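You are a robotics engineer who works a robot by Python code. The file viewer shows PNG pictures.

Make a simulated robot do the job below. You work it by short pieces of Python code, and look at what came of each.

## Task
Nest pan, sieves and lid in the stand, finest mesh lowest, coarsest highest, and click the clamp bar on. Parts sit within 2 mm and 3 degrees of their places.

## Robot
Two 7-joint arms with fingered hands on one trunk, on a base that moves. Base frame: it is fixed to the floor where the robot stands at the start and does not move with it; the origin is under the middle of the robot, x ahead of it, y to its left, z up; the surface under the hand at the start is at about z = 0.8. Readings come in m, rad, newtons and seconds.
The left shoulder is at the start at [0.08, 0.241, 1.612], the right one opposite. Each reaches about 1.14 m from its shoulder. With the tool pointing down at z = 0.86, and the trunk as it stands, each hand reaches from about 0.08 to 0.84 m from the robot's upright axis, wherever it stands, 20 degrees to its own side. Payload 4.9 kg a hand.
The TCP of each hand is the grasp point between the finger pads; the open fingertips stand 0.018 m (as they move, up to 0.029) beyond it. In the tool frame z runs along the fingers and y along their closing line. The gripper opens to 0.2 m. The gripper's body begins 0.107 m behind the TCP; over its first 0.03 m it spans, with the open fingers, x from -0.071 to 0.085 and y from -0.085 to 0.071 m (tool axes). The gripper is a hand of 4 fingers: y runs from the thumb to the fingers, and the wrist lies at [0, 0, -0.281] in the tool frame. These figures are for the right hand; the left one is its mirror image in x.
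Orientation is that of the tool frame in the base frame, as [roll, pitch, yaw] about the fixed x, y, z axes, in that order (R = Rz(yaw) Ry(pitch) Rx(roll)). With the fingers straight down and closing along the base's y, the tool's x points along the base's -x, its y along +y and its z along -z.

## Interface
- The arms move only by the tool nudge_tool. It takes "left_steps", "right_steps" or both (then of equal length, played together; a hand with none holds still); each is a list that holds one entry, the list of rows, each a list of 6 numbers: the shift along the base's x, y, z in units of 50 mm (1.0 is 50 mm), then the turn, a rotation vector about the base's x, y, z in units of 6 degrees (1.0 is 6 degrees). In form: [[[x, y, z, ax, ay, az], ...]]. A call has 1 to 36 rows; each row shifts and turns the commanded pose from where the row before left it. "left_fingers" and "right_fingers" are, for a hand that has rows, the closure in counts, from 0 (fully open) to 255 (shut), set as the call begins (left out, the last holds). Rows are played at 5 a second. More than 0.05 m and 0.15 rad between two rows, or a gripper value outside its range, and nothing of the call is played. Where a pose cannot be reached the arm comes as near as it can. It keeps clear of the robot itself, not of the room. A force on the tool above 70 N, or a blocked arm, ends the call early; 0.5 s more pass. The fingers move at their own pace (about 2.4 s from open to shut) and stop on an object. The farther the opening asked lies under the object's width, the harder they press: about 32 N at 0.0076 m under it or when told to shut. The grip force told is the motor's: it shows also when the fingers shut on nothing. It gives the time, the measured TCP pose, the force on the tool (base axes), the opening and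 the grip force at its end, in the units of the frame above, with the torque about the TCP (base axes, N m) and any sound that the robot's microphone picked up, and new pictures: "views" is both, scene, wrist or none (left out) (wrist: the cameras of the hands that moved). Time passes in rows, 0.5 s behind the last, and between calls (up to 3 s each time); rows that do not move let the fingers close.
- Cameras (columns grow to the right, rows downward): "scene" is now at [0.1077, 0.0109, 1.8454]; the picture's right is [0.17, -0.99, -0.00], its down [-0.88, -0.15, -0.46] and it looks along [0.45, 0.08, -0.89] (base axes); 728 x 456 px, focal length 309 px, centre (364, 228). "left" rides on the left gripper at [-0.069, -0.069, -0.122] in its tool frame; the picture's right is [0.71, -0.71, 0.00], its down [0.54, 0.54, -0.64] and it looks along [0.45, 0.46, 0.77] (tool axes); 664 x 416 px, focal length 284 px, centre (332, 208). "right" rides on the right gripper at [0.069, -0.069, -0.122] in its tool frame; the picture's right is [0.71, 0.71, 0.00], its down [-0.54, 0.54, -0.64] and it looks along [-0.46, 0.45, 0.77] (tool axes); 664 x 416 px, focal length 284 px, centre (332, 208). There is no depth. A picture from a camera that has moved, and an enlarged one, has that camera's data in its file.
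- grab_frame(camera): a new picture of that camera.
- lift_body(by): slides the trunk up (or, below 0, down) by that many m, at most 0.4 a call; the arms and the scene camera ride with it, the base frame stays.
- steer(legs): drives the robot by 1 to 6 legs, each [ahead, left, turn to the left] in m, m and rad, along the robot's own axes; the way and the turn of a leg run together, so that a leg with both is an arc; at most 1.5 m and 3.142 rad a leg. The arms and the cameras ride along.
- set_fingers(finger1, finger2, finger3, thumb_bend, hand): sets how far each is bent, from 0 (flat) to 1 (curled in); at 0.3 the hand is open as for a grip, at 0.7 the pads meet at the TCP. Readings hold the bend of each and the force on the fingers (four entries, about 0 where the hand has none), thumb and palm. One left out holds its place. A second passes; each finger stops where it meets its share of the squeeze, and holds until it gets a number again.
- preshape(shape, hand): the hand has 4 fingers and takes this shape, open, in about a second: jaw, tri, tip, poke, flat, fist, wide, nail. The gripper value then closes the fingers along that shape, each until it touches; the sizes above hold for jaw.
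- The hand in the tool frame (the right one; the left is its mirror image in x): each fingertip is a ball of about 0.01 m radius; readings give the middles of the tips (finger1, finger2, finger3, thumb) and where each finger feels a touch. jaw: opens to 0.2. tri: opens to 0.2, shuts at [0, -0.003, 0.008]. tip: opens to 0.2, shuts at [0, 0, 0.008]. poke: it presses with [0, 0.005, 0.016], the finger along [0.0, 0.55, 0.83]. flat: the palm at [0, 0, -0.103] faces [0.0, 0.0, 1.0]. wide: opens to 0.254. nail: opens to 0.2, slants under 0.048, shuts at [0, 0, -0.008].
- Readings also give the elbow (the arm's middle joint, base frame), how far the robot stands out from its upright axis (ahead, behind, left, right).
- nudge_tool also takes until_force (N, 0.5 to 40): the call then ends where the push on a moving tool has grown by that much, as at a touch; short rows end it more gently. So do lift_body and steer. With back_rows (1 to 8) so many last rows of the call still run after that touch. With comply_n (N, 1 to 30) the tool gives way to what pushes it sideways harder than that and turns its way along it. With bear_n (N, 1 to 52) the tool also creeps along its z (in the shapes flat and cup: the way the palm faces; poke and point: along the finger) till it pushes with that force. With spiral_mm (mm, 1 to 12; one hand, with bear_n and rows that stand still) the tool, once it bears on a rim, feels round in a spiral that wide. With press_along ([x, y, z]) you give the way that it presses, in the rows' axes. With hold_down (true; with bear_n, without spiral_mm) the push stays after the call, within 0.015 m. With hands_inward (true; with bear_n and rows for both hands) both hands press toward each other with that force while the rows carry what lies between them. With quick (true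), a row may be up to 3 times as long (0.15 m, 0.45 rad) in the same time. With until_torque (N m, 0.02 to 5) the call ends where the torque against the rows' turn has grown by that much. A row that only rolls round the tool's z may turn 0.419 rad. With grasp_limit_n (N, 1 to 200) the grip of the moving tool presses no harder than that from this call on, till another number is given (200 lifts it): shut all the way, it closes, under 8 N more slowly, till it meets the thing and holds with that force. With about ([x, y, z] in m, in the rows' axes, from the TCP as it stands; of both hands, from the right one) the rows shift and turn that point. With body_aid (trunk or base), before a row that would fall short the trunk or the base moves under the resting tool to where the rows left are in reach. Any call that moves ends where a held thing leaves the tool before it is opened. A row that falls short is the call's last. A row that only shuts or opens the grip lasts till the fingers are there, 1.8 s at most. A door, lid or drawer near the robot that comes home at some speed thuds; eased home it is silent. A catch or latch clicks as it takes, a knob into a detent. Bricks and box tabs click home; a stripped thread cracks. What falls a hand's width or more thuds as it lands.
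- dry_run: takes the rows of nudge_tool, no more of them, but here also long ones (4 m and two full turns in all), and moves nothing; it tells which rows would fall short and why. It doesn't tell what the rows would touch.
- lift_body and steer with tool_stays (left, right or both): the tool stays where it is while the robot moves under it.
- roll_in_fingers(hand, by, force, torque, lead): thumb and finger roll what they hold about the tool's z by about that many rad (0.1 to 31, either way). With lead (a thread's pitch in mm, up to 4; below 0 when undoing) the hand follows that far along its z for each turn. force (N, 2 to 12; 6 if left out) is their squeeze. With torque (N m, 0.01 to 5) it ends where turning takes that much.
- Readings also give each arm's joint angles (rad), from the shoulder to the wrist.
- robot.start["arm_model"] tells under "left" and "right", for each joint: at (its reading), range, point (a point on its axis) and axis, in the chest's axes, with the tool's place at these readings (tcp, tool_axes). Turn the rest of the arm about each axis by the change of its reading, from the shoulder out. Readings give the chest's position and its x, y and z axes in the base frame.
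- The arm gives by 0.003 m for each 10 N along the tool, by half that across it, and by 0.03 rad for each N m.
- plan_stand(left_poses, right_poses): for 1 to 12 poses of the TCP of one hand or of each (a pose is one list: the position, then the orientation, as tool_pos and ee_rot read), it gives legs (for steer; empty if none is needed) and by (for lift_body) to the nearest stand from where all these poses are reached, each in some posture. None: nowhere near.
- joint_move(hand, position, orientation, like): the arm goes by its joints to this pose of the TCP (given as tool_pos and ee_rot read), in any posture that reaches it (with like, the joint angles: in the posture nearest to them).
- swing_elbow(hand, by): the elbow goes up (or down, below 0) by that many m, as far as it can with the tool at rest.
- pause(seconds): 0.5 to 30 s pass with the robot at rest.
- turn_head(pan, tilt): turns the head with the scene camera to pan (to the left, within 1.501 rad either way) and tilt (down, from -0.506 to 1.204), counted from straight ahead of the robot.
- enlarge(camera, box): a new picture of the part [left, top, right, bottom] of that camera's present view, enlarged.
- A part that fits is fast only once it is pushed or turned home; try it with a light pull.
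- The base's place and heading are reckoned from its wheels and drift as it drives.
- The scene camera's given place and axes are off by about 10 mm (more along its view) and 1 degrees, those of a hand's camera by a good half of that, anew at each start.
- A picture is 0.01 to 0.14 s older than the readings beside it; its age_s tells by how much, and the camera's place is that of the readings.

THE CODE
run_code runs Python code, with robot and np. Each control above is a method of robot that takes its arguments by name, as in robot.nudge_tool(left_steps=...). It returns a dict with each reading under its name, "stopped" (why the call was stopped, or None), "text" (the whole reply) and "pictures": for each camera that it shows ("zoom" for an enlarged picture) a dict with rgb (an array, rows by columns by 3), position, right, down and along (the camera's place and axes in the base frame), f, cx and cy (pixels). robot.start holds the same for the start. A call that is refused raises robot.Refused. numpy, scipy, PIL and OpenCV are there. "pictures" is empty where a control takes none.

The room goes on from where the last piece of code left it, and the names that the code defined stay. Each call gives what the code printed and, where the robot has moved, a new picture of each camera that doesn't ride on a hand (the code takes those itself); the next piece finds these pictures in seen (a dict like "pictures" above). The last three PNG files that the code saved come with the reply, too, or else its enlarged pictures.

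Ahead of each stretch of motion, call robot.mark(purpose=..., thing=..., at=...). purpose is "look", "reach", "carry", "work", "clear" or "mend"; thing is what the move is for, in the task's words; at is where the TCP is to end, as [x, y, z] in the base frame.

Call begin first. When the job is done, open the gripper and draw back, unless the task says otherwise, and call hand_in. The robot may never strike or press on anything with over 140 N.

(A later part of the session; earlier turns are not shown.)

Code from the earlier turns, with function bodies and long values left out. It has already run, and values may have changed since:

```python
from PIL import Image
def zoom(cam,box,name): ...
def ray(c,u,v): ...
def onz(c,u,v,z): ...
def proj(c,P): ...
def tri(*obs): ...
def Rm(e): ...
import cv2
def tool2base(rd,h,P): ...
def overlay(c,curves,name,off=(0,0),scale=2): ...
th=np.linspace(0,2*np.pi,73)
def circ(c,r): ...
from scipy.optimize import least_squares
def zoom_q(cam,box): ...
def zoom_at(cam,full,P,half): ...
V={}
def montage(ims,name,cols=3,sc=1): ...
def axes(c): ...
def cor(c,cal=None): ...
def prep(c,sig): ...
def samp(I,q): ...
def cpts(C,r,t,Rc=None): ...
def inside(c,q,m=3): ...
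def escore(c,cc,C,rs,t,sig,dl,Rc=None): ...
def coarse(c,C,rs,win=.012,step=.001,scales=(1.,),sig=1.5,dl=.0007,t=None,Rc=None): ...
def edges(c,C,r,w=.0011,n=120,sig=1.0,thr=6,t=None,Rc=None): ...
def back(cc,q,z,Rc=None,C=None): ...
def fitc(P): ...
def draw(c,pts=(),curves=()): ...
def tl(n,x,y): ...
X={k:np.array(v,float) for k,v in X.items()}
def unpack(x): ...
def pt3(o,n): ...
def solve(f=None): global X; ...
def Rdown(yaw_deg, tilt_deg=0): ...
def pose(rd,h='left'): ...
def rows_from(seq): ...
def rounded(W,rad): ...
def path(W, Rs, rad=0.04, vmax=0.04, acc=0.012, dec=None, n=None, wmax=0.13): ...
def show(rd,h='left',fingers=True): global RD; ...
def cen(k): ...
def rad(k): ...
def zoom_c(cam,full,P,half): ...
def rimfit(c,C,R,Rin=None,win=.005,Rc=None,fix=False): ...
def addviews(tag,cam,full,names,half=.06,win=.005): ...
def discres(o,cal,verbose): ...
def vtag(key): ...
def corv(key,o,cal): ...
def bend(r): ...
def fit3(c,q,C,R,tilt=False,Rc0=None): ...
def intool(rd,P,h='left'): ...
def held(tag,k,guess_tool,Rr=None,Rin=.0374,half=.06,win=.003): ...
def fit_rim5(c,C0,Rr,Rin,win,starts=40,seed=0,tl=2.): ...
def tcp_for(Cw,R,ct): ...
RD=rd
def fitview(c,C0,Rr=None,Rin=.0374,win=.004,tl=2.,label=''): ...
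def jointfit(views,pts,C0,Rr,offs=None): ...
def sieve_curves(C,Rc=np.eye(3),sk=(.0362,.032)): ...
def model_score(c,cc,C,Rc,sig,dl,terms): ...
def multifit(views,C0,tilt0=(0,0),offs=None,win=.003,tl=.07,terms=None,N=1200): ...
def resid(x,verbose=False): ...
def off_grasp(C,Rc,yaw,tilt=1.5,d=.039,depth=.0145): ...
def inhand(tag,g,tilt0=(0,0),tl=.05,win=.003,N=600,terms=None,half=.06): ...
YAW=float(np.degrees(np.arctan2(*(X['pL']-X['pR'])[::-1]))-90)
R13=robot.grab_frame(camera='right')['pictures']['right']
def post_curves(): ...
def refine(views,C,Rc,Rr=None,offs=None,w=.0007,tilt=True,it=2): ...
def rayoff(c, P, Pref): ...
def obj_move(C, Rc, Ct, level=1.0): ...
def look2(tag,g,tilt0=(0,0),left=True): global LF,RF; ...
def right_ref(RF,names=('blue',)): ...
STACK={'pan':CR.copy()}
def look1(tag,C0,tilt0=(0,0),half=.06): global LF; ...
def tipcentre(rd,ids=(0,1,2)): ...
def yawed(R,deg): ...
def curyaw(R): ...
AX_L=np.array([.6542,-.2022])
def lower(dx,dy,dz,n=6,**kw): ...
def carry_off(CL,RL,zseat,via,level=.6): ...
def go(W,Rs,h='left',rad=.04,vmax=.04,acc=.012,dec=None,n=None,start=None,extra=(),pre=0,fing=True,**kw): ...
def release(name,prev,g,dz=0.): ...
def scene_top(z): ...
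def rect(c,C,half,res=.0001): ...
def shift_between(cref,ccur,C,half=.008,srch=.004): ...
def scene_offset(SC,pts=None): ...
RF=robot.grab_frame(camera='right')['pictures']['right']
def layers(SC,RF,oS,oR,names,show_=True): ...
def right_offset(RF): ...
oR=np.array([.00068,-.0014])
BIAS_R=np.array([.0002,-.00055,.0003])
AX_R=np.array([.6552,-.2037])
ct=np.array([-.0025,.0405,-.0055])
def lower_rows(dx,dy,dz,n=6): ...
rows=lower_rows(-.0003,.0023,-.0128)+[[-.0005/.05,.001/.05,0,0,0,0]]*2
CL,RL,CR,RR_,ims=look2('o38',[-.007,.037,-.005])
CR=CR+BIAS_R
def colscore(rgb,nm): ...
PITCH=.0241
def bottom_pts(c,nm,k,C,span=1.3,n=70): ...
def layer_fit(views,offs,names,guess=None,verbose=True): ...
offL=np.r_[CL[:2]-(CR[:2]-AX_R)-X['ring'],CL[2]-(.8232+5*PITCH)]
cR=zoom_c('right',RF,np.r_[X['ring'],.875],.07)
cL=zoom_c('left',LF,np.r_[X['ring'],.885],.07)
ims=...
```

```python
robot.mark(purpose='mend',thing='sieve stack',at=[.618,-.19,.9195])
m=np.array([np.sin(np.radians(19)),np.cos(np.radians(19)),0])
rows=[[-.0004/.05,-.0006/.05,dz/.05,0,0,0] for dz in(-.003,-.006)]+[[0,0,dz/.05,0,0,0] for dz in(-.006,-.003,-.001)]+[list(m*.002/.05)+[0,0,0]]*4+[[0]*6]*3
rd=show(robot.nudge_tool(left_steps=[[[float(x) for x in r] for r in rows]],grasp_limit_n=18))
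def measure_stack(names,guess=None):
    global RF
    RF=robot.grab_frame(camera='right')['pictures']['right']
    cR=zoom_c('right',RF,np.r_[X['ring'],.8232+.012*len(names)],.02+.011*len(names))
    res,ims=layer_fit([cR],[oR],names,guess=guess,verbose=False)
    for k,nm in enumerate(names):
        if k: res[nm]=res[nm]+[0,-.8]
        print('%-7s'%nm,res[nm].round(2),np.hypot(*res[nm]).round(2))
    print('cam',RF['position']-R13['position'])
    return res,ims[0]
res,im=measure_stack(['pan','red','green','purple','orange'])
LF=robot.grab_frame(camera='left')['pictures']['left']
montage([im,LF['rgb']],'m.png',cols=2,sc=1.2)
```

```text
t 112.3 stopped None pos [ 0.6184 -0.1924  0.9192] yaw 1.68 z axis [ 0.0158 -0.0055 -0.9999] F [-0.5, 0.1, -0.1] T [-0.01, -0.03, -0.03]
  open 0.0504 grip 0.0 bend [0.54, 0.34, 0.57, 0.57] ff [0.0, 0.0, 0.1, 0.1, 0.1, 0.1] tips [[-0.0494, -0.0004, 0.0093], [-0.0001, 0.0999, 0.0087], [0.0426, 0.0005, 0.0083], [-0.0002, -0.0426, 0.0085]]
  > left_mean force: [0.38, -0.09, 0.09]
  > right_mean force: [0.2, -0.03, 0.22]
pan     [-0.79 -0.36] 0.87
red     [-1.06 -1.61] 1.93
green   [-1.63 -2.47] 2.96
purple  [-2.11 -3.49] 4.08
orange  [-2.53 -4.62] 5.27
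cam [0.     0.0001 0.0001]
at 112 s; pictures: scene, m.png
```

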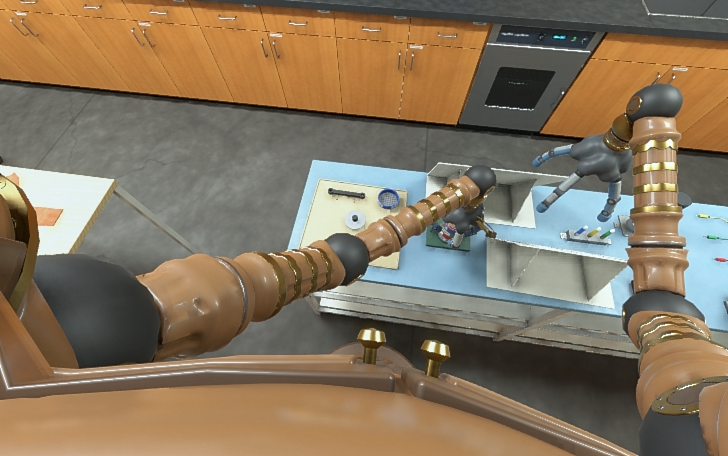

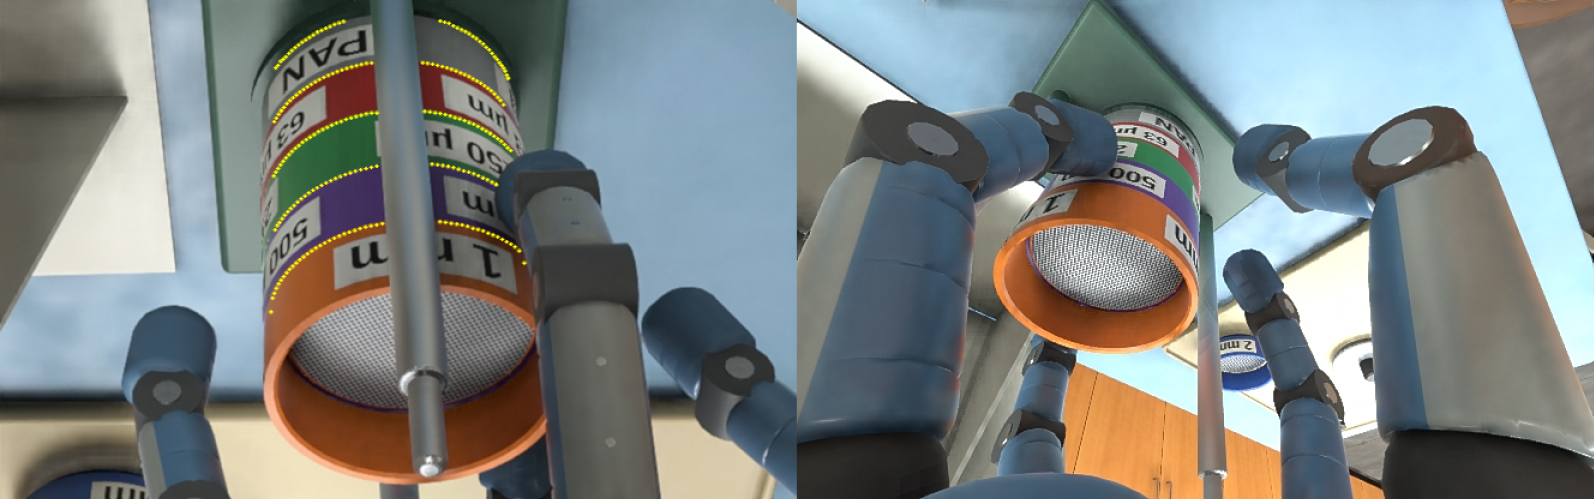

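```python
def push(m,D,n=4):
    rows=[list(np.array(m)*D/n/.05)+[0,0,0]]*n+[[0]*6]*3
    return show(robot.nudge_tool(left_steps=[[[float(x) for x in r] for r in rows]]))
rd=push(m,.005)
res,im=measure_stack(['pan','red','green','purple','orange'])
Image.fromarray(im).save('m.png')
```

```text
t 114.1 stopped None pos [ 0.619  -0.1873  0.9191] yaw 1.68 z axis [ 0.0158 -0.0055 -0.9999] F [0.7, 0.4, 0.7] T [0.02, -0.04, 0.03]
  open 0.0507 grip 0.0 bend [0.54, 0.34, 0.57, 0.57] ff [0.1, 0.0, 0.1, 0.0, 0.1, 0.1] tips [[-0.0498, -0.0006, 0.0083], [-0.0001, 0.0999, 0.0087], [0.0426, 0.0005, 0.0083], [-0.0002, -0.0426, 0.0085]]
  > left_mean force: [-0.16, 0.13, 0.21]
  > right_mean force: [0.18, -0.11, 0.3]
pan     [-0.8  -0.32] 0.86
red     [-0.68 -1.3 ] 1.47
green   [-0.69 -1.21] 1.39
purple  [-0.16 -0.91] 0.92
orange  [-0.27 -1.81] 1.83
cam [0.     0.0002 0.0002]
at 114 s; pictures: scene, m.png
```

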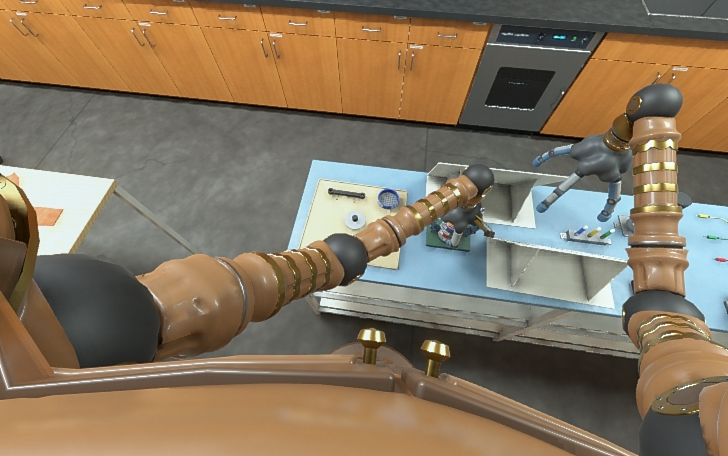

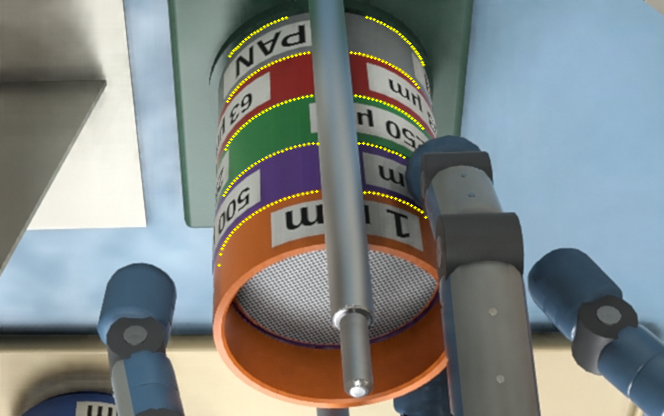

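```python
rd=push([-.1,1,0],.0022,n=3)
res,im=measure_stack(['pan','red','green','purple','orange'])
Image.fromarray(im).save('m.png')
```

```text
t 115.4 stopped None pos [ 0.6182 -0.1832  0.9188] yaw 1.68 z axis [ 0.0158 -0.0055 -0.9999] F [-1.0, 0.3, -0.6] T [-0.02, -0.02, -0.01]
  open 0.0506 grip 0.3 bend [0.54, 0.34, 0.57, 0.57] ff [0.0, 0.0, 0.0, 0.0, 0.0, 0.1] tips [[-0.0498, -0.0006, 0.0083], [-0.0001, 0.0999, 0.0087], [0.0426, 0.0005, 0.0083], [-0.0002, -0.0426, 0.0085]]
  > left_mean force: [-0.08, 0.11, 0.01]
  > right_mean force: [-0.36, 0.27, 0.37]
pan     [-0.78 -0.46] 0.9
red     [-0.5  -0.73] 0.89
green   [-0.52 -0.5 ] 0.72
purple  [-0.22 -0.07] 0.23
orange  [-0.3  -0.91] 0.96
cam [0.     0.0001 0.0001]
at 115 s; pictures: scene, m.png
```

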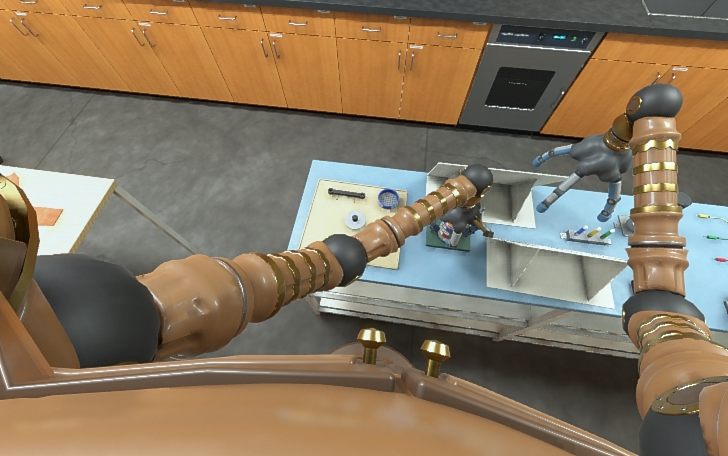

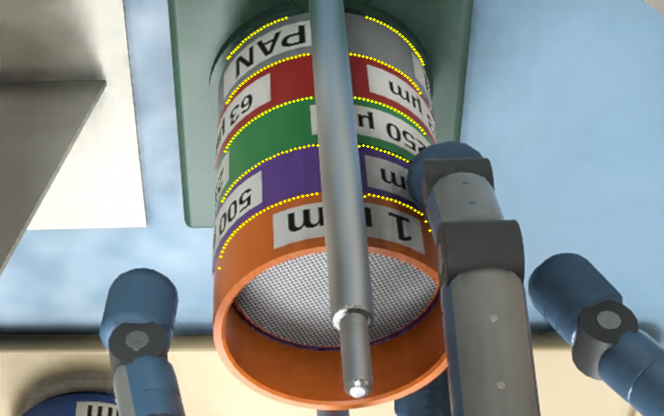

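```python
c1=zoom_q('right',[240,310,320,380]);c1['cam']='right'
SC=robot.grab_frame(camera='scene')['pictures']['scene']
c2=zoom_q('scene',[420,150,470,190]);c2['cam']='scene'
c=V['s0_blue']
cur=[(np.array([[x,-.06,.812],[x,.14,.812]]),(255,0,0)) for x in(.81,.82,.83)]+[(np.array([[.7,y,.812],[.84,y,.812]]),(255,0,0)) for y in(-.02,-.03,-.04)]
montage([c1['rgb'],c2['rgb'],draw(c,curves=cur)],'m.png',cols=3)
print(c1['f'],c1['cx'],c1['cy'])
```

```text
1690.5 641.0 -606.2
at 115 s; pictures: none, as the robot has not moved
```

View /workdir/runs/start0/m.png

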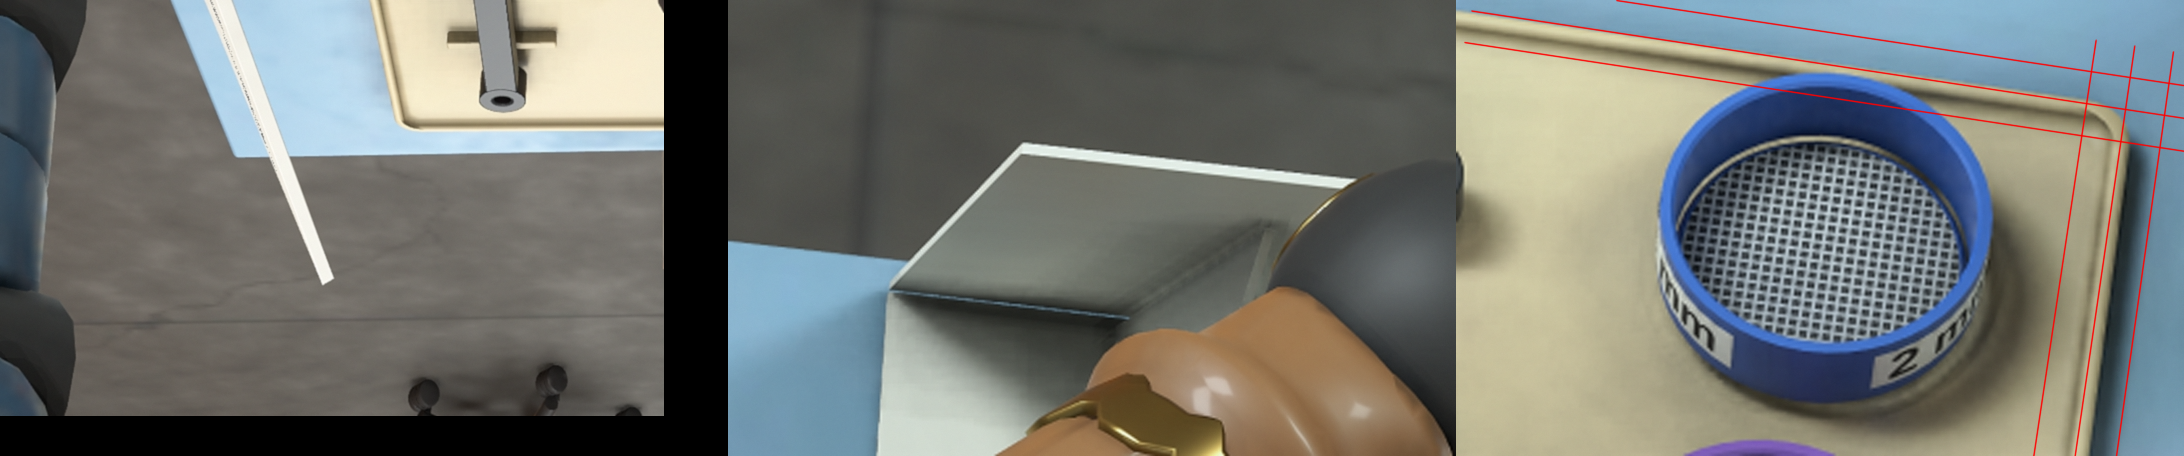

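```python
E,_=tri((cor(c1),328,281),(cor(c2),1023-728,146)); print('easel corner',E,_)
Rb=Rdown(-45+YAW)
pg=cen('blue')+[0,0,-.0003-.013+.008]
robot.mark(purpose='clear',thing='sieve stack',at=[.615,-.19,1.05])
p0,R0=pose(RD)
rd=go([p0+[-.003,-.008,.006],p0+[-.003,-.012,.04],[.615,-.19,1.052]],[R0,R0,R0],rad=[.006,.03],vmax=.03,acc=.007,dec=.015)
seq=path([pose(RD)[0],[.66,-.06,1.06],pg+[0,0,.12],pg],[pose(RD)[1],None,Rb,Rb],rad=[.06,.07],vmax=.04,acc=.012,dec=.005)
worst=9
for p_,R_ in seq:
    for a in([1,0],[0,1],[-1,0],[0,-1]):
        for r_,z_ in((.11,.008),(.1,-.05),(.06,-.1)):
            P=p_+R_@np.r_[np.array(a)*r_,z_]; worst=min(worst,np.linalg.norm([max(E[0]-P[0],0),max(P[1]-E[1],0),max(P[2]-E[2],0)]))
    P=p_+R_@[-.069,-.069,-.122]; worst=min(worst,np.linalg.norm([max(E[0]-P[0],0),max(P[1]-E[1],0),max(P[2]-E[2],0)]))
print('easel clearance',worst,len(seq))
print(robot.dry_run(left_steps=[rows_from(seq)])['text'])
```

```text
easel corner [ 0.7697 -0.107   1.0638] [0.0003, 0.0003]
t 117.5 stopped None pos [ 0.6144 -0.1928  1.0516] yaw 1.62 z axis [ 0.0178 -0.0065 -0.9998] F [0.3, 0.6, 0.2] T [-0.04, -0.01, 0.01]
  open 0.0501 grip 0.2 bend [0.54, 0.34, 0.57, 0.57] ff [0.1, 0.0, 0.0, 0.1, 0.0, 0.0] tips [[-0.0498, -0.0006, 0.0083], [-0.0001, 0.0999, 0.0087], [0.0426, 0.0005, 0.0083], [-0.0002, -0.0426, 0.0085]]
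  rows 8 err mm [-0.6 -2.8 -0.4]
easel clearance 0.006516516361670499 18
every row is in reach
left fingertips at the last pose, as now bent (base frame): [[0.727, 0.005, 0.824], [0.834, -0.027, 0.824], [0.79, 0.072, 0.824], [0.73, 0.07, 0.824]]
at 117 s; pictures: scene
```

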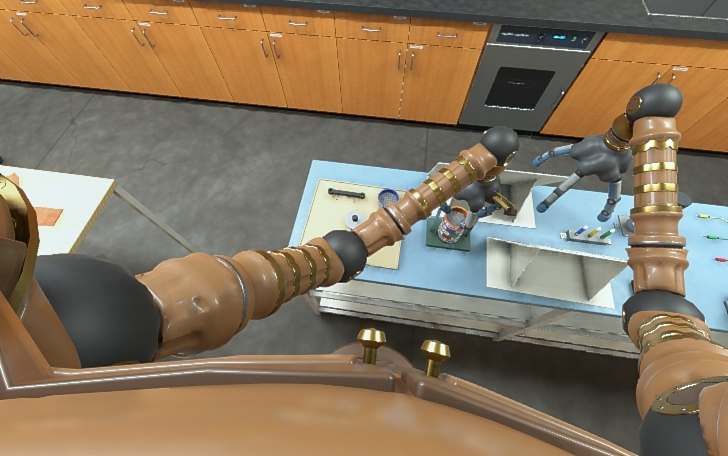

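```python
robot.mark(purpose='reach',thing='2 mm sieve',at=[float(x) for x in pg])
rd=go([[.635,.0,1.058],pg+[0,0,.11],pg],[yawed(pose(RD)[1],-20),Rb,Rb],rad=[.06,.06],vmax=.04,acc=.012,dec=.005,left_fingers=132)
CL,RL,im=look1('b39',cen('blue'))
SC=robot.grab_frame(camera='scene')['pictures']['scene']; RF=robot.grab_frame(camera='right')['pictures']['right']
montage([LF['rgb'],im],'m.png',cols=2)
```

```text
t 121.6 stopped None pos [0.7647 0.0403 0.832 ] yaw -43.19 z axis [ 0.0003  0.0011 -1.    ] F [0.2, -0.3, -0.2] T [0.0, 0.0, -0.02]
  open 0.0948 grip 0.1 bend [0.51, 0.51, 0.51, 0.51] ff [0.1, 0.1, 0.1, 0.0, 0.1, 0.0] tips [[-0.0582, -0.0009, 0.0078], [0.0011, 0.0583, 0.0078], [0.0585, -0.0006, 0.0077], [0.0002, -0.0577, 0.0082]]
  > left hand out of reach, approached as far as the arm can: row 18 (row 18: the arm is stretched; short by 0.003 m and 0.0 rad)
  rows 18 err mm [4.2 0.2 1.8]
fit C [0.7592 0.0414 0.8353] tilt deg [-0.15 -0.12] score [-18.19 -18.19 -18.19 -18.19]
  refine [0.7594 0.0413 0.8349] [-0.06  0.06] 0.044 [119]
  tool [-0.0029 -0.0045 -0.0029]
at 122 s; pictures: scene, m.png
```

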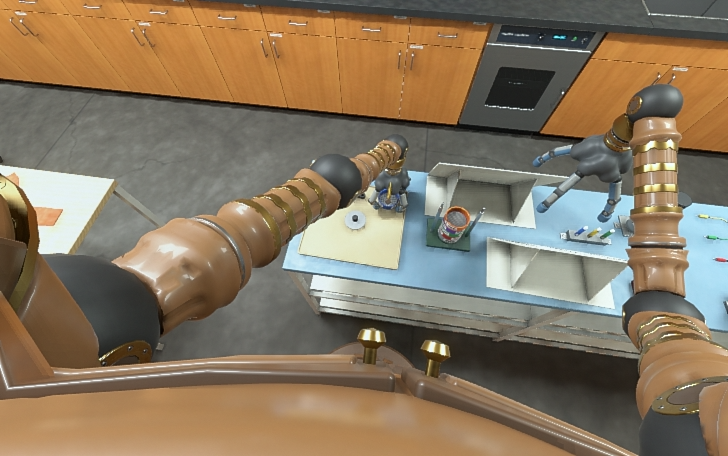

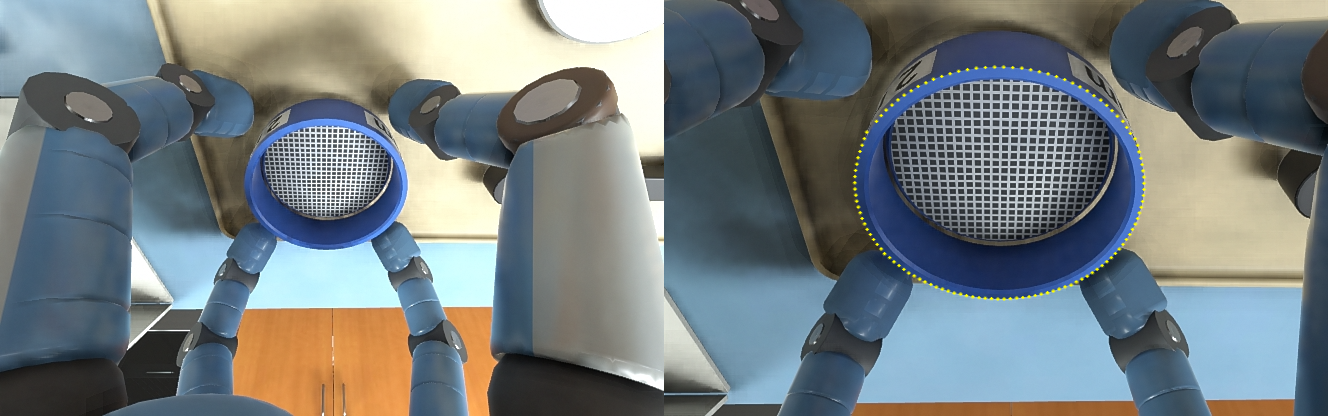

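```python
def stack_check(SC,RF,names,top=True):
    oS=scene_offset(SC,[np.r_[X['pL'],X['zt']],np.r_[X['pR'],X['zt']],np.array([.5926,-.1266,.817]),np.array([.6035,-.2797,.817])])
    oR2,_=right_offset(RF)
    n=len(names); zt=.8232+PITCH*n
    cS=zoom_c('scene',SC,np.r_[X['ring'],(zt+.823)/2],.05+.008*n); cR=zoom_c('right',RF,np.r_[X['ring'],(zt+.823)/2],.03+.011*n)
    res,ims=layer_fit([cS,cR],[oS,oR2],names)
    if top:
        a=zoom_c('scene',SC,np.r_[X['ring'],zt],.055); b=zoom_c('right',RF,np.r_[X['ring'],zt],.055)
        offs=[np.r_[oS,0],np.r_[oR2,0]]
        C,Rc=multifit([a,b],np.r_[X['ring'],zt],offs=offs,tl=.01,N=300,win=.002); C,Rc,qs=refine([a,b],C,Rc,offs=offs)
        print('top rim off',((C-np.r_[X['ring'],zt])*1e3).round(2))
    return res,ims
res,ims=stack_check(SC,RF,['pan','red','green','purple','orange'])
montage(ims,'m.png',cols=2,sc=1.3)
p0,R0=pose(RD); d=CL-p0
rd=show(robot.nudge_tool(left_steps=[[[d[0]/2/.05,d[1]/2/.05,-.001/.05,0,0,0]]*2]))
CL,RL,im=look1('b40',CL)
```

```text
[ 0.6527 -0.138   1.0161] [-0.1  0.3] 0.94
    [ 0.6566 -0.2659  1.0161] [-0.1  0.4] 0.9
    [ 0.5926 -0.1266  0.817 ] [-0.2  0.1] 0.84
    [ 0.6035 -0.2797  0.817 ] [-0.1  0.3] 0.92
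right ring arc [ 0.4928 -1.4002] 75 0.06688559054508075
pan     off [-0.14 -0.88] radial 0.89 res 0.12 single [[-0.1, -0.92], [-0.68, -0.38]]
red     off [-0.26  0.1 ] radial 0.28 res 0.18 single [[0.12, -0.71], [-0.39, 0.13]]
green   off [-0.3   0.47] radial 0.56 res 0.15 single [[0.3, -0.73], [-0.42, 0.49]]
purple  off [ 1.06 -0.05] radial 1.06 res 0.16 single [[1.0, -0.21], [0.04, 0.95]]
orange  off [0.02 0.08] radial 0.08 res 0.24 single [[0.77, -0.98], [-0.16, 0.08]]
fit C [ 0.6546 -0.2033  0.944 ] tilt deg [ 0.09 -0.12] score [-38.32 -38.32 -38.32 -38.32]
  refine [ 0.6546 -0.2032  0.9439] [-0.17  0.04] 0.078 [119, 113]
top rim off [ 0.07 -0.96  0.17]
t 122.6 stopped None pos [0.7579 0.041  0.8316] yaw -43.19 z axis [ 0.0003  0.0011 -1.    ] F [-0.6, 0.3, -0.3] T [-0.01, 0.0, -0.01]
  open 0.0948 grip 0.2 bend [0.51, 0.51, 0.51, 0.51] ff [0.0, 0.0, 0.0, 0.1, 0.0, 0.1] tips [[-0.0582, -0.0009, 0.0078], [0.0011, 0.0583, 0.0078], [0.0585, -0.0006, 0.0077], [0.0002, -0.0577, 0.0082]]
fit C [0.761  0.0404 0.8358] tilt deg [-0.2  -0.16] score [-18.2 -18.2 -18.2 -18.2]
  refine [0.7612 0.0403 0.8355] [-0.07  0.06] 0.04 [116]
  tool [ 0.0018  0.0029 -0.0039]
at 123 s; pictures: scene, m.png
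```

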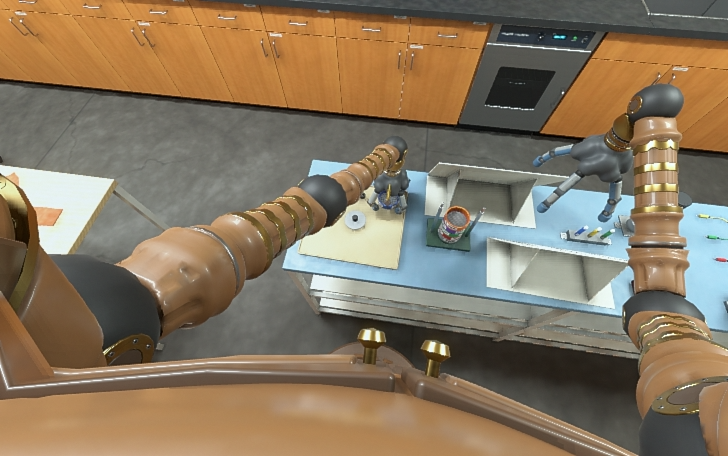

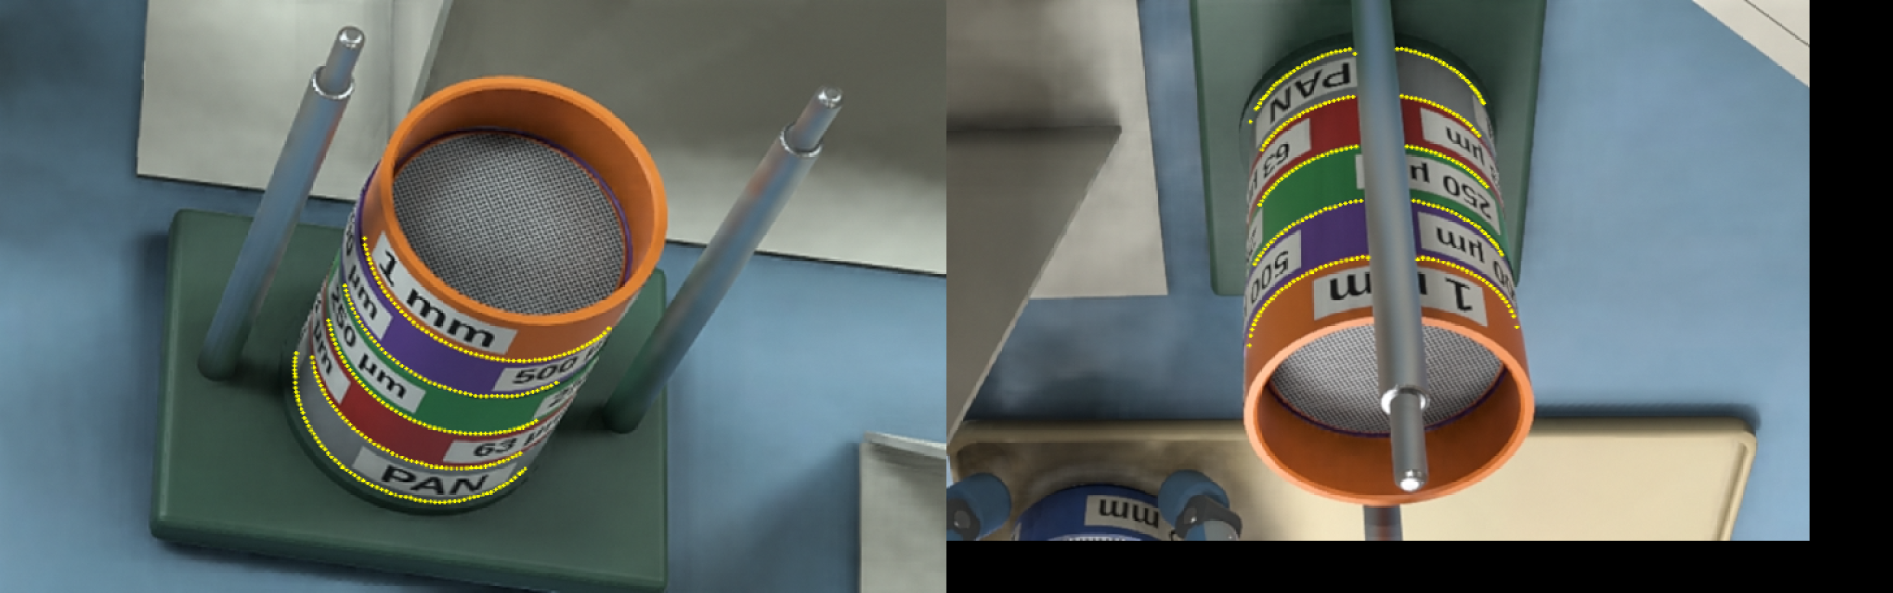

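```python
STACK['orange']=np.r_[AX_R+[.00007,-.00096],.9439]
rd=show(robot.nudge_tool(left_steps=[[[0]*6]*5],left_fingers=175,grasp_limit_n=18))
tc=tipcentre(rd,(0,1,2,3));print(tc)
p,R=pose(RD)
CL,RL,im=look1('b41',p+R@np.array([tc[0],tc[1],-.004]))
Image.fromarray(im).save('m.png')
```

```text
t 124.6 stopped None pos [0.7578 0.0413 0.8316] yaw -43.19 z axis [ 0.0003  0.0011 -1.    ] F [-0.5, -0.3, -0.2] T [0.02, -0.01, 0.01]
  open 0.0754 grip 18.2 bend [0.55, 0.54, 0.55, 0.55] ff [15.7, 16.1, 15.0, 0.0, 16.6, 0.1] tips [[-0.0483, -0.0001, 0.0079], [0.0003, 0.0487, 0.0073], [0.047, -0.0002, 0.0083], [-0.0003, -0.0454, 0.0075]]
  > left_mean force: [-0.02, -0.18, 0.12]
  > left_touch: [[-0.0409, -0.0007, 0.0083], [-0.0009, 0.0423, 0.0077], [0.0403, 0.0007, 0.0079], [0.0003, -0.0392, 0.0085]]
  > right_mean force: [-0.09, 0.06, 0.05]
[-0.0007  0.0016  0.0474]
fit C [0.7578 0.0397 0.8369] tilt deg [-0.09 -0.08] score [-16.35 -16.35 -16.35 -16.35]
  refine [0.758  0.0396 0.8366] [0.02 0.13] 0.042 [117]
  tool [-0.0011  0.0013 -0.005 ]
at 125 s; pictures: scene, m.png
```

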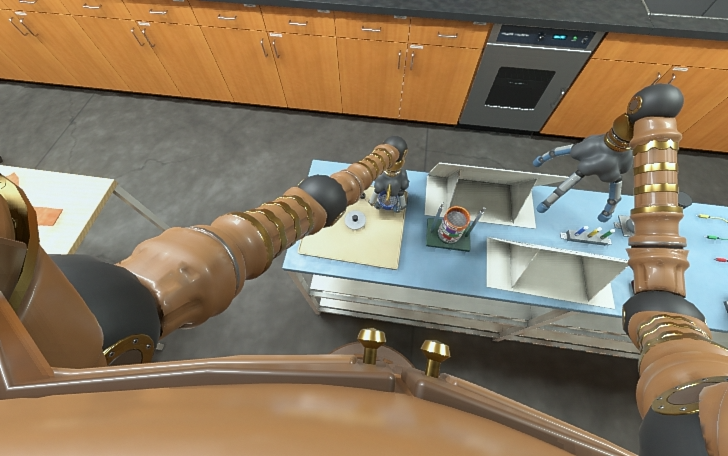

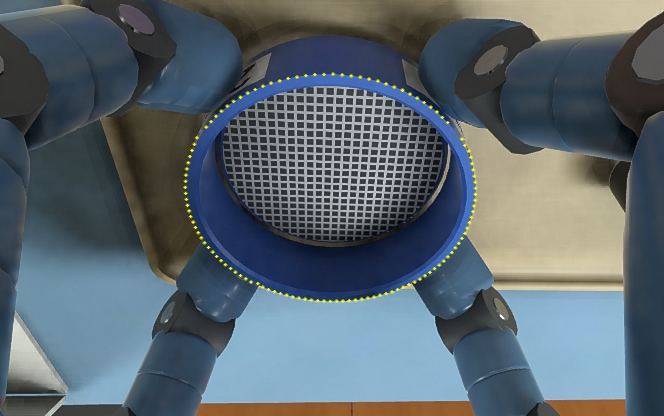

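```python
ct=intool(RD,CL)
robot.mark(purpose='carry',thing='2 mm sieve',at=[.654,-.203,.963])
p0,R0=pose(RD)
Cs=[CL+[0,0,.05],[.66,.01,1.062],np.r_[AX_L,1.068],np.r_[AX_L+[0,-.0005],.968+.013]]
rd=go([tcp_for(c_,Rb,ct) for c_ in Cs],[Rb]*4,rad=[.035,.05,.03],vmax=.036,acc=.008,dec=.004)
CL,RL,CR,RR_,ims=look2('b42',ct); CR=CR+BIAS_R
print('vs orange (right cam)',(CR-STACK['orange'])*1e3,'vs ring',(CR[:2]-AX_R)*1e3, 'cam',RF['position']-R13['position'])
montage(ims+[LF['rgb'],RF['rgb']],'m.png',cols=2)
```

```text
t 129.4 stopped None pos [ 0.6529 -0.1997  0.9762] yaw -43.19 z axis [ 0.0003  0.0011 -1.    ] F [-0.6, 0.2, -0.5] T [0.01, -0.01, -0.02]
  open 0.0753 grip 18.1 bend [0.55, 0.55, 0.55, 0.55] ff [16.0, 15.8, 15.5, 0.0, 15.8, 0.0] tips [[-0.0483, -0.0001, 0.0079], [0.0003, 0.0487, 0.0073], [0.047, -0.0002, 0.0083], [-0.0003, -0.0454, 0.0075]]
  > left_touch: [[-0.0416, -0.0006, 0.0079], [-0.001, 0.0423, 0.008], [0.0415, 0.0011, 0.0081], [0.0003, -0.0395, 0.008]]
  rows 22 err mm [-1.1  1.3  0.2]
fit C [ 0.6521 -0.2016  0.9823] tilt deg [ 0.03 -0.14] score [-20.2 -20.2 -20.2 -20.2]
  refine [ 0.6525 -0.2016  0.9816] [ 0.04 -0.01] 0.04 [115]
  tool [-0.0017  0.001  -0.0054]
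fit C [ 0.6531 -0.2031  0.9812] tilt deg [0.57 0.1 ] score [-19.01 -19.01 -19.01 -19.  ]
  refine [ 0.653  -0.2028  0.9809] [0.16 0.08] 0.08 [110]
vs orange (right cam) [-2.0213  1.2717 37.3117] vs ring [-1.9513  0.3117] cam [0.     0.0001 0.0001]
at 129 s; pictures: scene, m.png
```

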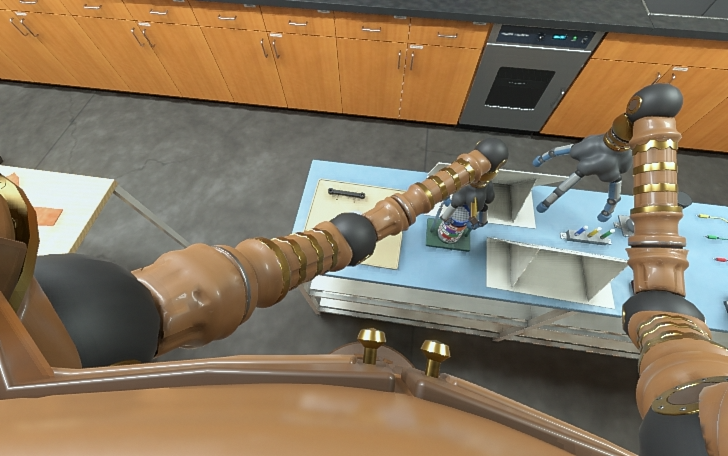

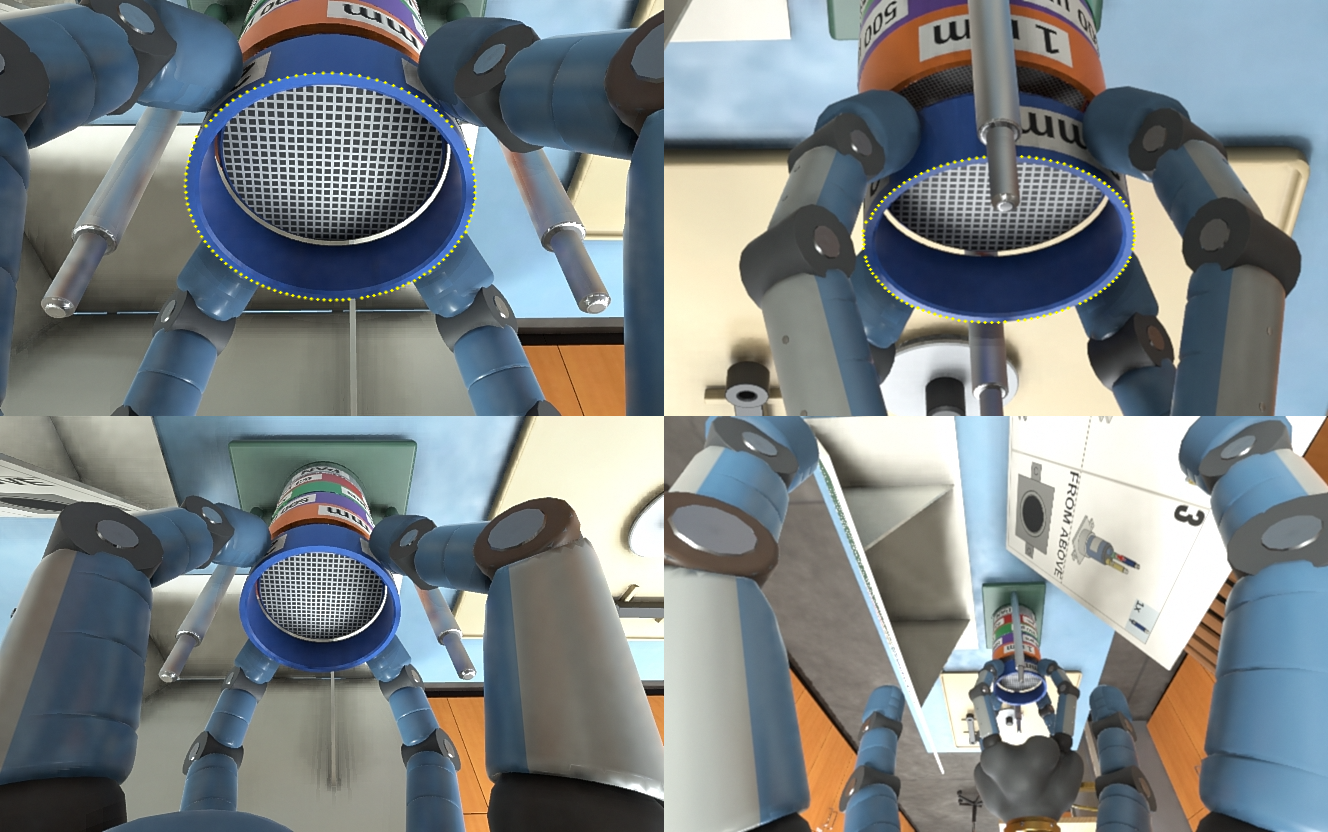

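```python
cc=cor(V['b42L'])
a=onz(cc,57,306,X['zt'][0]);b=onz(cc,596,302,X['zt'][0]); print(a,b,np.linalg.norm(a-b),(CL-(a+b)/2)*1e3)
ct=intool(RD,CL)
rd=show(robot.nudge_tool(left_steps=[lower_rows(.0019,-.0007,-.0130)]))
CL,RL,CR,RR_,ims=look2('b43',ct); CR=CR+BIAS_R
print('vs orange (right cam)',(CR-STACK['orange'])*1e3,'vs ring',(CR[:2]-AX_R)*1e3, 'cam',RF['position']-R13['position'])
montage(ims,'m.png',cols=2)
```

```text
[ 0.6562 -0.2659  1.0161] [ 0.6515 -0.1377  1.0161] 0.12828739464370428 [ -1.3811   0.189  -34.4991]
t 130.6 stopped None pos [ 0.6521 -0.1999  0.9646] yaw -43.19 z axis [ 0.0003  0.0011 -1.    ] F [-0.6, 0.5, -1.1] T [0.01, -0.02, 0.0]
  open 0.0753 grip 18.2 bend [0.55, 0.55, 0.55, 0.55] ff [15.9, 16.3, 15.6, 0.0, 15.6, 0.0] tips [[-0.0469, 0.0001, 0.0077], [0.0003, 0.0487, 0.0073], [0.047, -0.0002, 0.0083], [-0.0003, -0.0454, 0.0075]]
  > left_touch: [[-0.0411, -0.0005, 0.0077], [-0.0009, 0.0421, 0.0079], [0.0417, 0.0014, 0.0082], [0.0009, -0.0386, 0.0082]]
fit C [ 0.6527 -0.2027  0.9704] tilt deg [-0.07 -0.05] score [-17.01 -17.01 -17.01 -17.01]
  refine [ 0.653  -0.2028  0.9698] [0.16 0.03] 0.04 [118]
  tool [-0.0014  0.0027 -0.0052]
fit C [ 0.654  -0.2045  0.9701] tilt deg [0.58 0.28] score [-17.99 -17.99 -17.99 -17.99]
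  refine [ 0.654  -0.2044  0.9699] [0.16 0.1 ] 0.085 [113]
vs orange (right cam) [-1.0428 -0.3073 26.2831] vs ring [-0.9728 -1.2673] cam [0.     0.0001 0.0001]
at 131 s; pictures: scene, m.png
```

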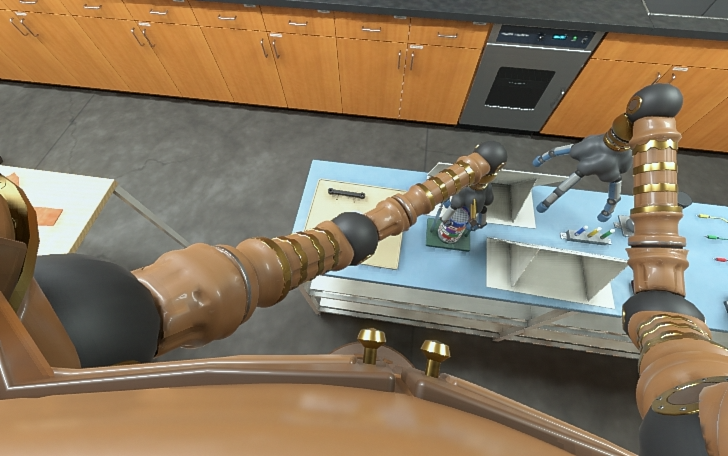

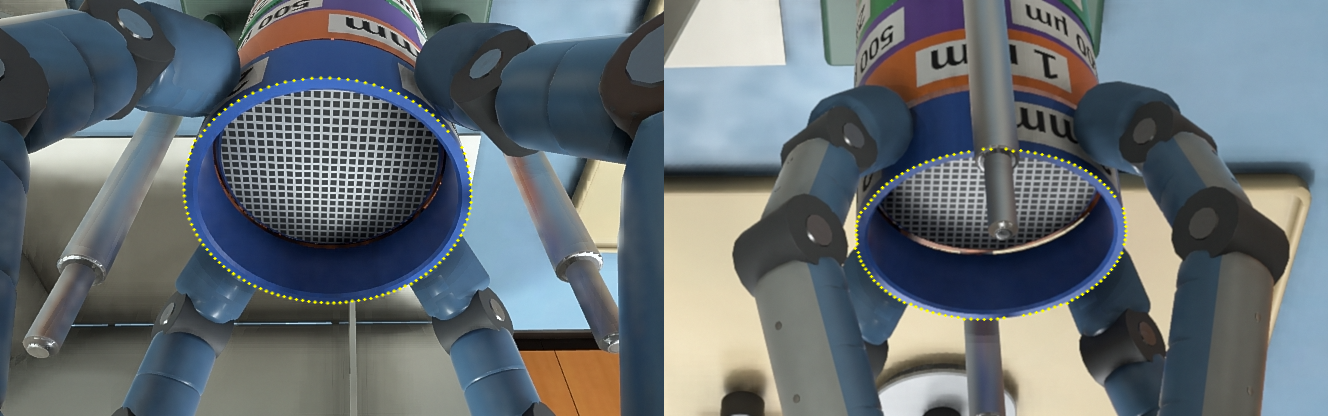

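```python
rd=show(robot.nudge_tool(left_steps=[[[.0009/.05,.0009/.05,-.0008/.05,0,0,0],[0,0,-.0012/.05,0,0,0],[0]*6,[0]*6]]))
CL,RL,CR,RR_,ims=look2('b44',ct); CR=CR+BIAS_R
print('vs orange (right cam)',(CR-STACK['orange'])*1e3,'vs ring',(CR[:2]-AX_R)*1e3, 'cam',RF['position']-R13['position'])
res,im=measure_stack(['pan','red','green','purple','orange'])
```

```text
t 131.7 stopped None pos [ 0.6528 -0.2002  0.9618] yaw -43.19 z axis [ 0.0003  0.0011 -1.    ] F [0.3, -0.5, -0.4] T [0.01, 0.03, 0.01]
  open 0.0753 grip 17.6 bend [0.55, 0.55, 0.55, 0.55] ff [15.9, 16.2, 15.6, 0.0, 15.6, 0.1] tips [[-0.0469, 0.0001, 0.0077], [0.0003, 0.0487, 0.0073], [0.047, -0.0002, 0.0083], [-0.0003, -0.0454, 0.0075]]
  > left_mean force: [0.28, -0.04, -0.06]
  > left_touch: [[-0.0411, 0.0002, 0.0078], [-0.0012, 0.0417, 0.008], [0.0407, 0.0008, 0.0087], [0.0011, -0.0393, 0.008]]
  > right_mean force: [-0.2, 0.07, 0.41]
fit C [ 0.6542 -0.2023  0.967 ] tilt deg [-0.3  -0.15] score [-17.04 -17.04 -17.04 -17.04]
  refine [ 0.6546 -0.2024  0.9664] [-0.05 -0.1 ] 0.036 [114]
  tool [-0.0004  0.0028 -0.0046]
fit C [ 0.655  -0.205   0.9683] tilt deg [0.28 0.09] score [-16.92 -16.92 -16.92 -16.92]
  refine [ 0.6549 -0.2042  0.9676] [0.07 0.06] 0.067 [107]
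vs orange (right cam) [-0.1638 -0.1292 23.9531] vs ring [-0.0938 -1.0892] cam [0.     0.0001 0.0001]
pan     [-0.74 -0.38] 0.83
red     [-0.45 -0.6 ] 0.75
green   [-0.53 -0.36] 0.64
purple  [-0.13  0.12] 0.18
orange  [-0.4  -0.77] 0.87
cam [0.     0.0001 0.0001]
at 132 s; pictures: scene, 395_zoom.png, 396_zoom.png, 398_zoom.png
```

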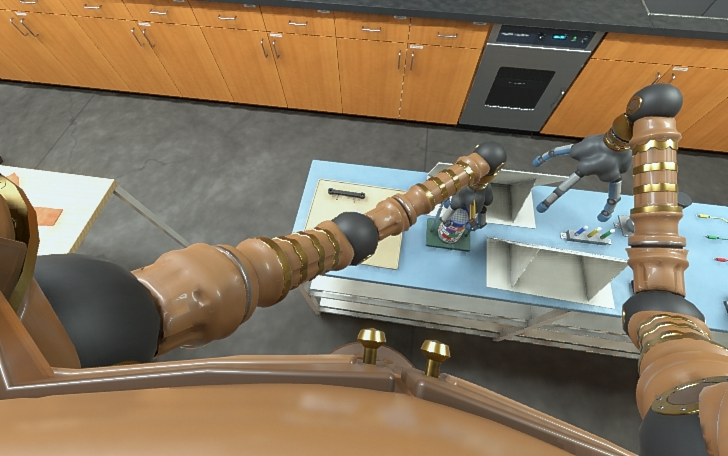

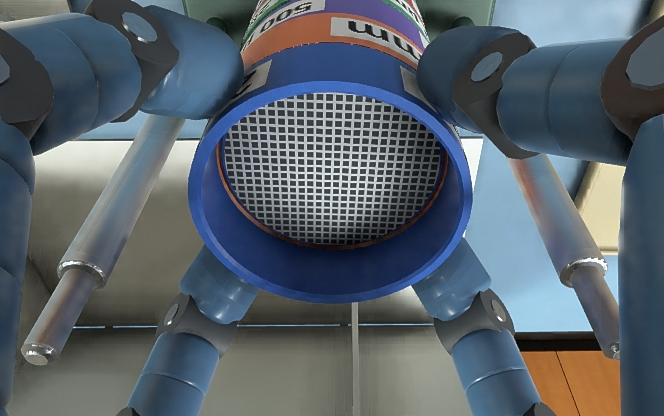

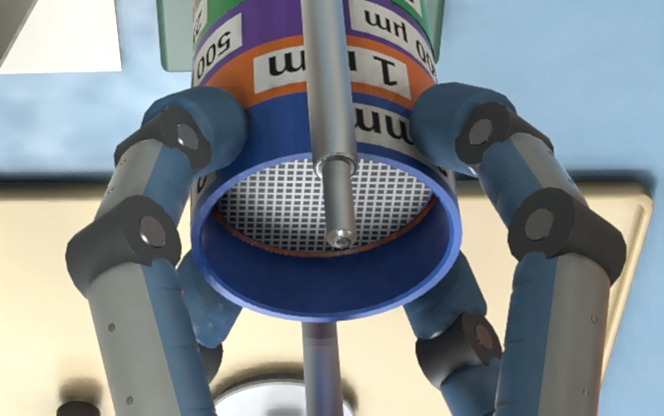

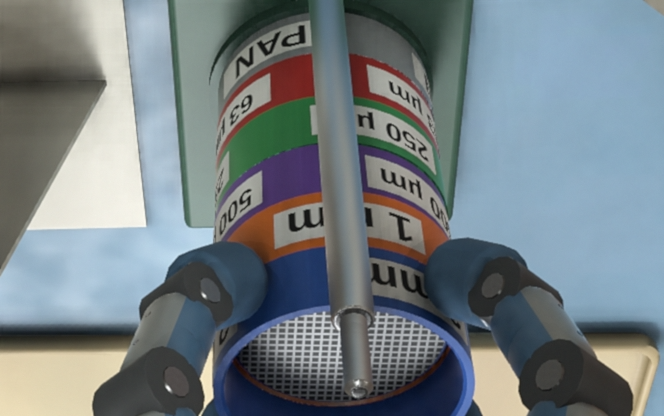

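```python
robot.mark(purpose='clear',thing='2 mm sieve',at=[.653,-.2,1.05])
rd=show(robot.nudge_tool(left_steps=[[[0]*6]*3],grasp_limit_n=4))
rd=show(robot.nudge_tool(left_steps=[[[0]*6]*2],left_fingers=132))
CL,RL,CR,RR_,ims=look2('b45',ct); CR=CR+BIAS_R
print('vs orange (right cam)',(CR-STACK['orange'])*1e3,'vs ring',(CR[:2]-AX_R)*1e3)
STACK['blue']=CR.copy()
c=V['p30_lid']
Cl,s_=coarse(c,cen('lid'),(.0403,),win=.003,scales=(.99,1,1.01)); print(Cl,s_)
def lid_curves(C,Rc=np.eye(3),rk=.0105,hk=.0188):
    n=Rc[:,2]
    return [(cpts(C,.0403,th,Rc),(255,0,0)),(cpts(C-.004*n,.0409,th,Rc),(0,255,0)),(cpts(C,rk,th,Rc),(255,255,0)),(cpts(C+hk*n,rk-.002,th,Rc),(255,255,0)),(cpts(C+(hk-.002)*n,rk,th,Rc),(255,0,255)),(cpts(C-.01*n,.036,th,Rc),(0,255,255))]
montage([ims[0],cv2.resize(draw(c,curves=lid_curves(Cl)),None,fx=1,fy=1)],'m.png',cols=2,sc=1.5)
```

```text
t 132.7 stopped None pos [ 0.6527 -0.2001  0.9622] yaw -43.19 z axis [ 0.0003  0.0011 -1.    ] F [-0.2, -0.5, 0.5] T [0.01, 0.02, -0.03]
  open 0.0757 grip 4.4 bend [0.55, 0.54, 0.55, 0.55] ff [5.3, 5.4, 5.3, 0.0, 4.1, 0.1] tips [[-0.0478, 0.0001, 0.0081], [0.0003, 0.0487, 0.0073], [0.0487, -0.0001, 0.0082], [0.0001, -0.0462, 0.0079]]
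  > left_mean force: [0.19, -0.4, 0.54]
  > left_touch: [[-0.0412, -0.0014, 0.0077], [-0.0012, 0.0417, 0.0083], [0.0412, 0.0012, 0.0079], [0.0006, -0.039, 0.0087]]
  > right_mean force: [0.0, -0.01, -0.16]
t 134.4 stopped None pos [ 0.6527 -0.2001  0.9618] yaw -43.19 z axis [ 0.0003  0.0011 -1.    ] F [0.2, -1.0, -0.3] T [0.01, 0.03, -0.02]
  open 0.0941 grip 0.1 bend [0.51, 0.51, 0.51, 0.51] ff [0.0, 0.1, 0.0, 0.1, 0.0, 0.1] tips [[-0.0578, 0.0004, 0.0091], [0.0003, 0.0579, 0.0075], [0.058, -0.0008, 0.0083], [0.0004, -0.0581, 0.0089]]
  > left_mean force: [0.12, -0.03, 0.3]
  > right_mean force: [-0.06, -0.18, -0.01]
fit C [ 0.6542 -0.2019  0.9665] tilt deg [-0.4 -0.3] score [-17.45 -17.45 -17.45 -17.45]
  refine [ 0.6545 -0.202   0.9661] [-0.15 -0.12] 0.047 [114]
  tool [-0.0002  0.0026 -0.0043]
fit C [ 0.6548 -0.2042  0.9676] tilt deg [0.24 0.01] score [-18.02 -18.02 -18.02 -18.02]
  refine [ 0.6548 -0.2039  0.9673] [-0.09 -0.04] 0.073 [113]
vs orange (right cam) [-0.2904  0.1732 23.6961] vs ring [-0.2204 -0.7868]
[0.6499 0.1514 0.8155] 0.9906025310120556
at 134 s; pictures: scene, m.png
```

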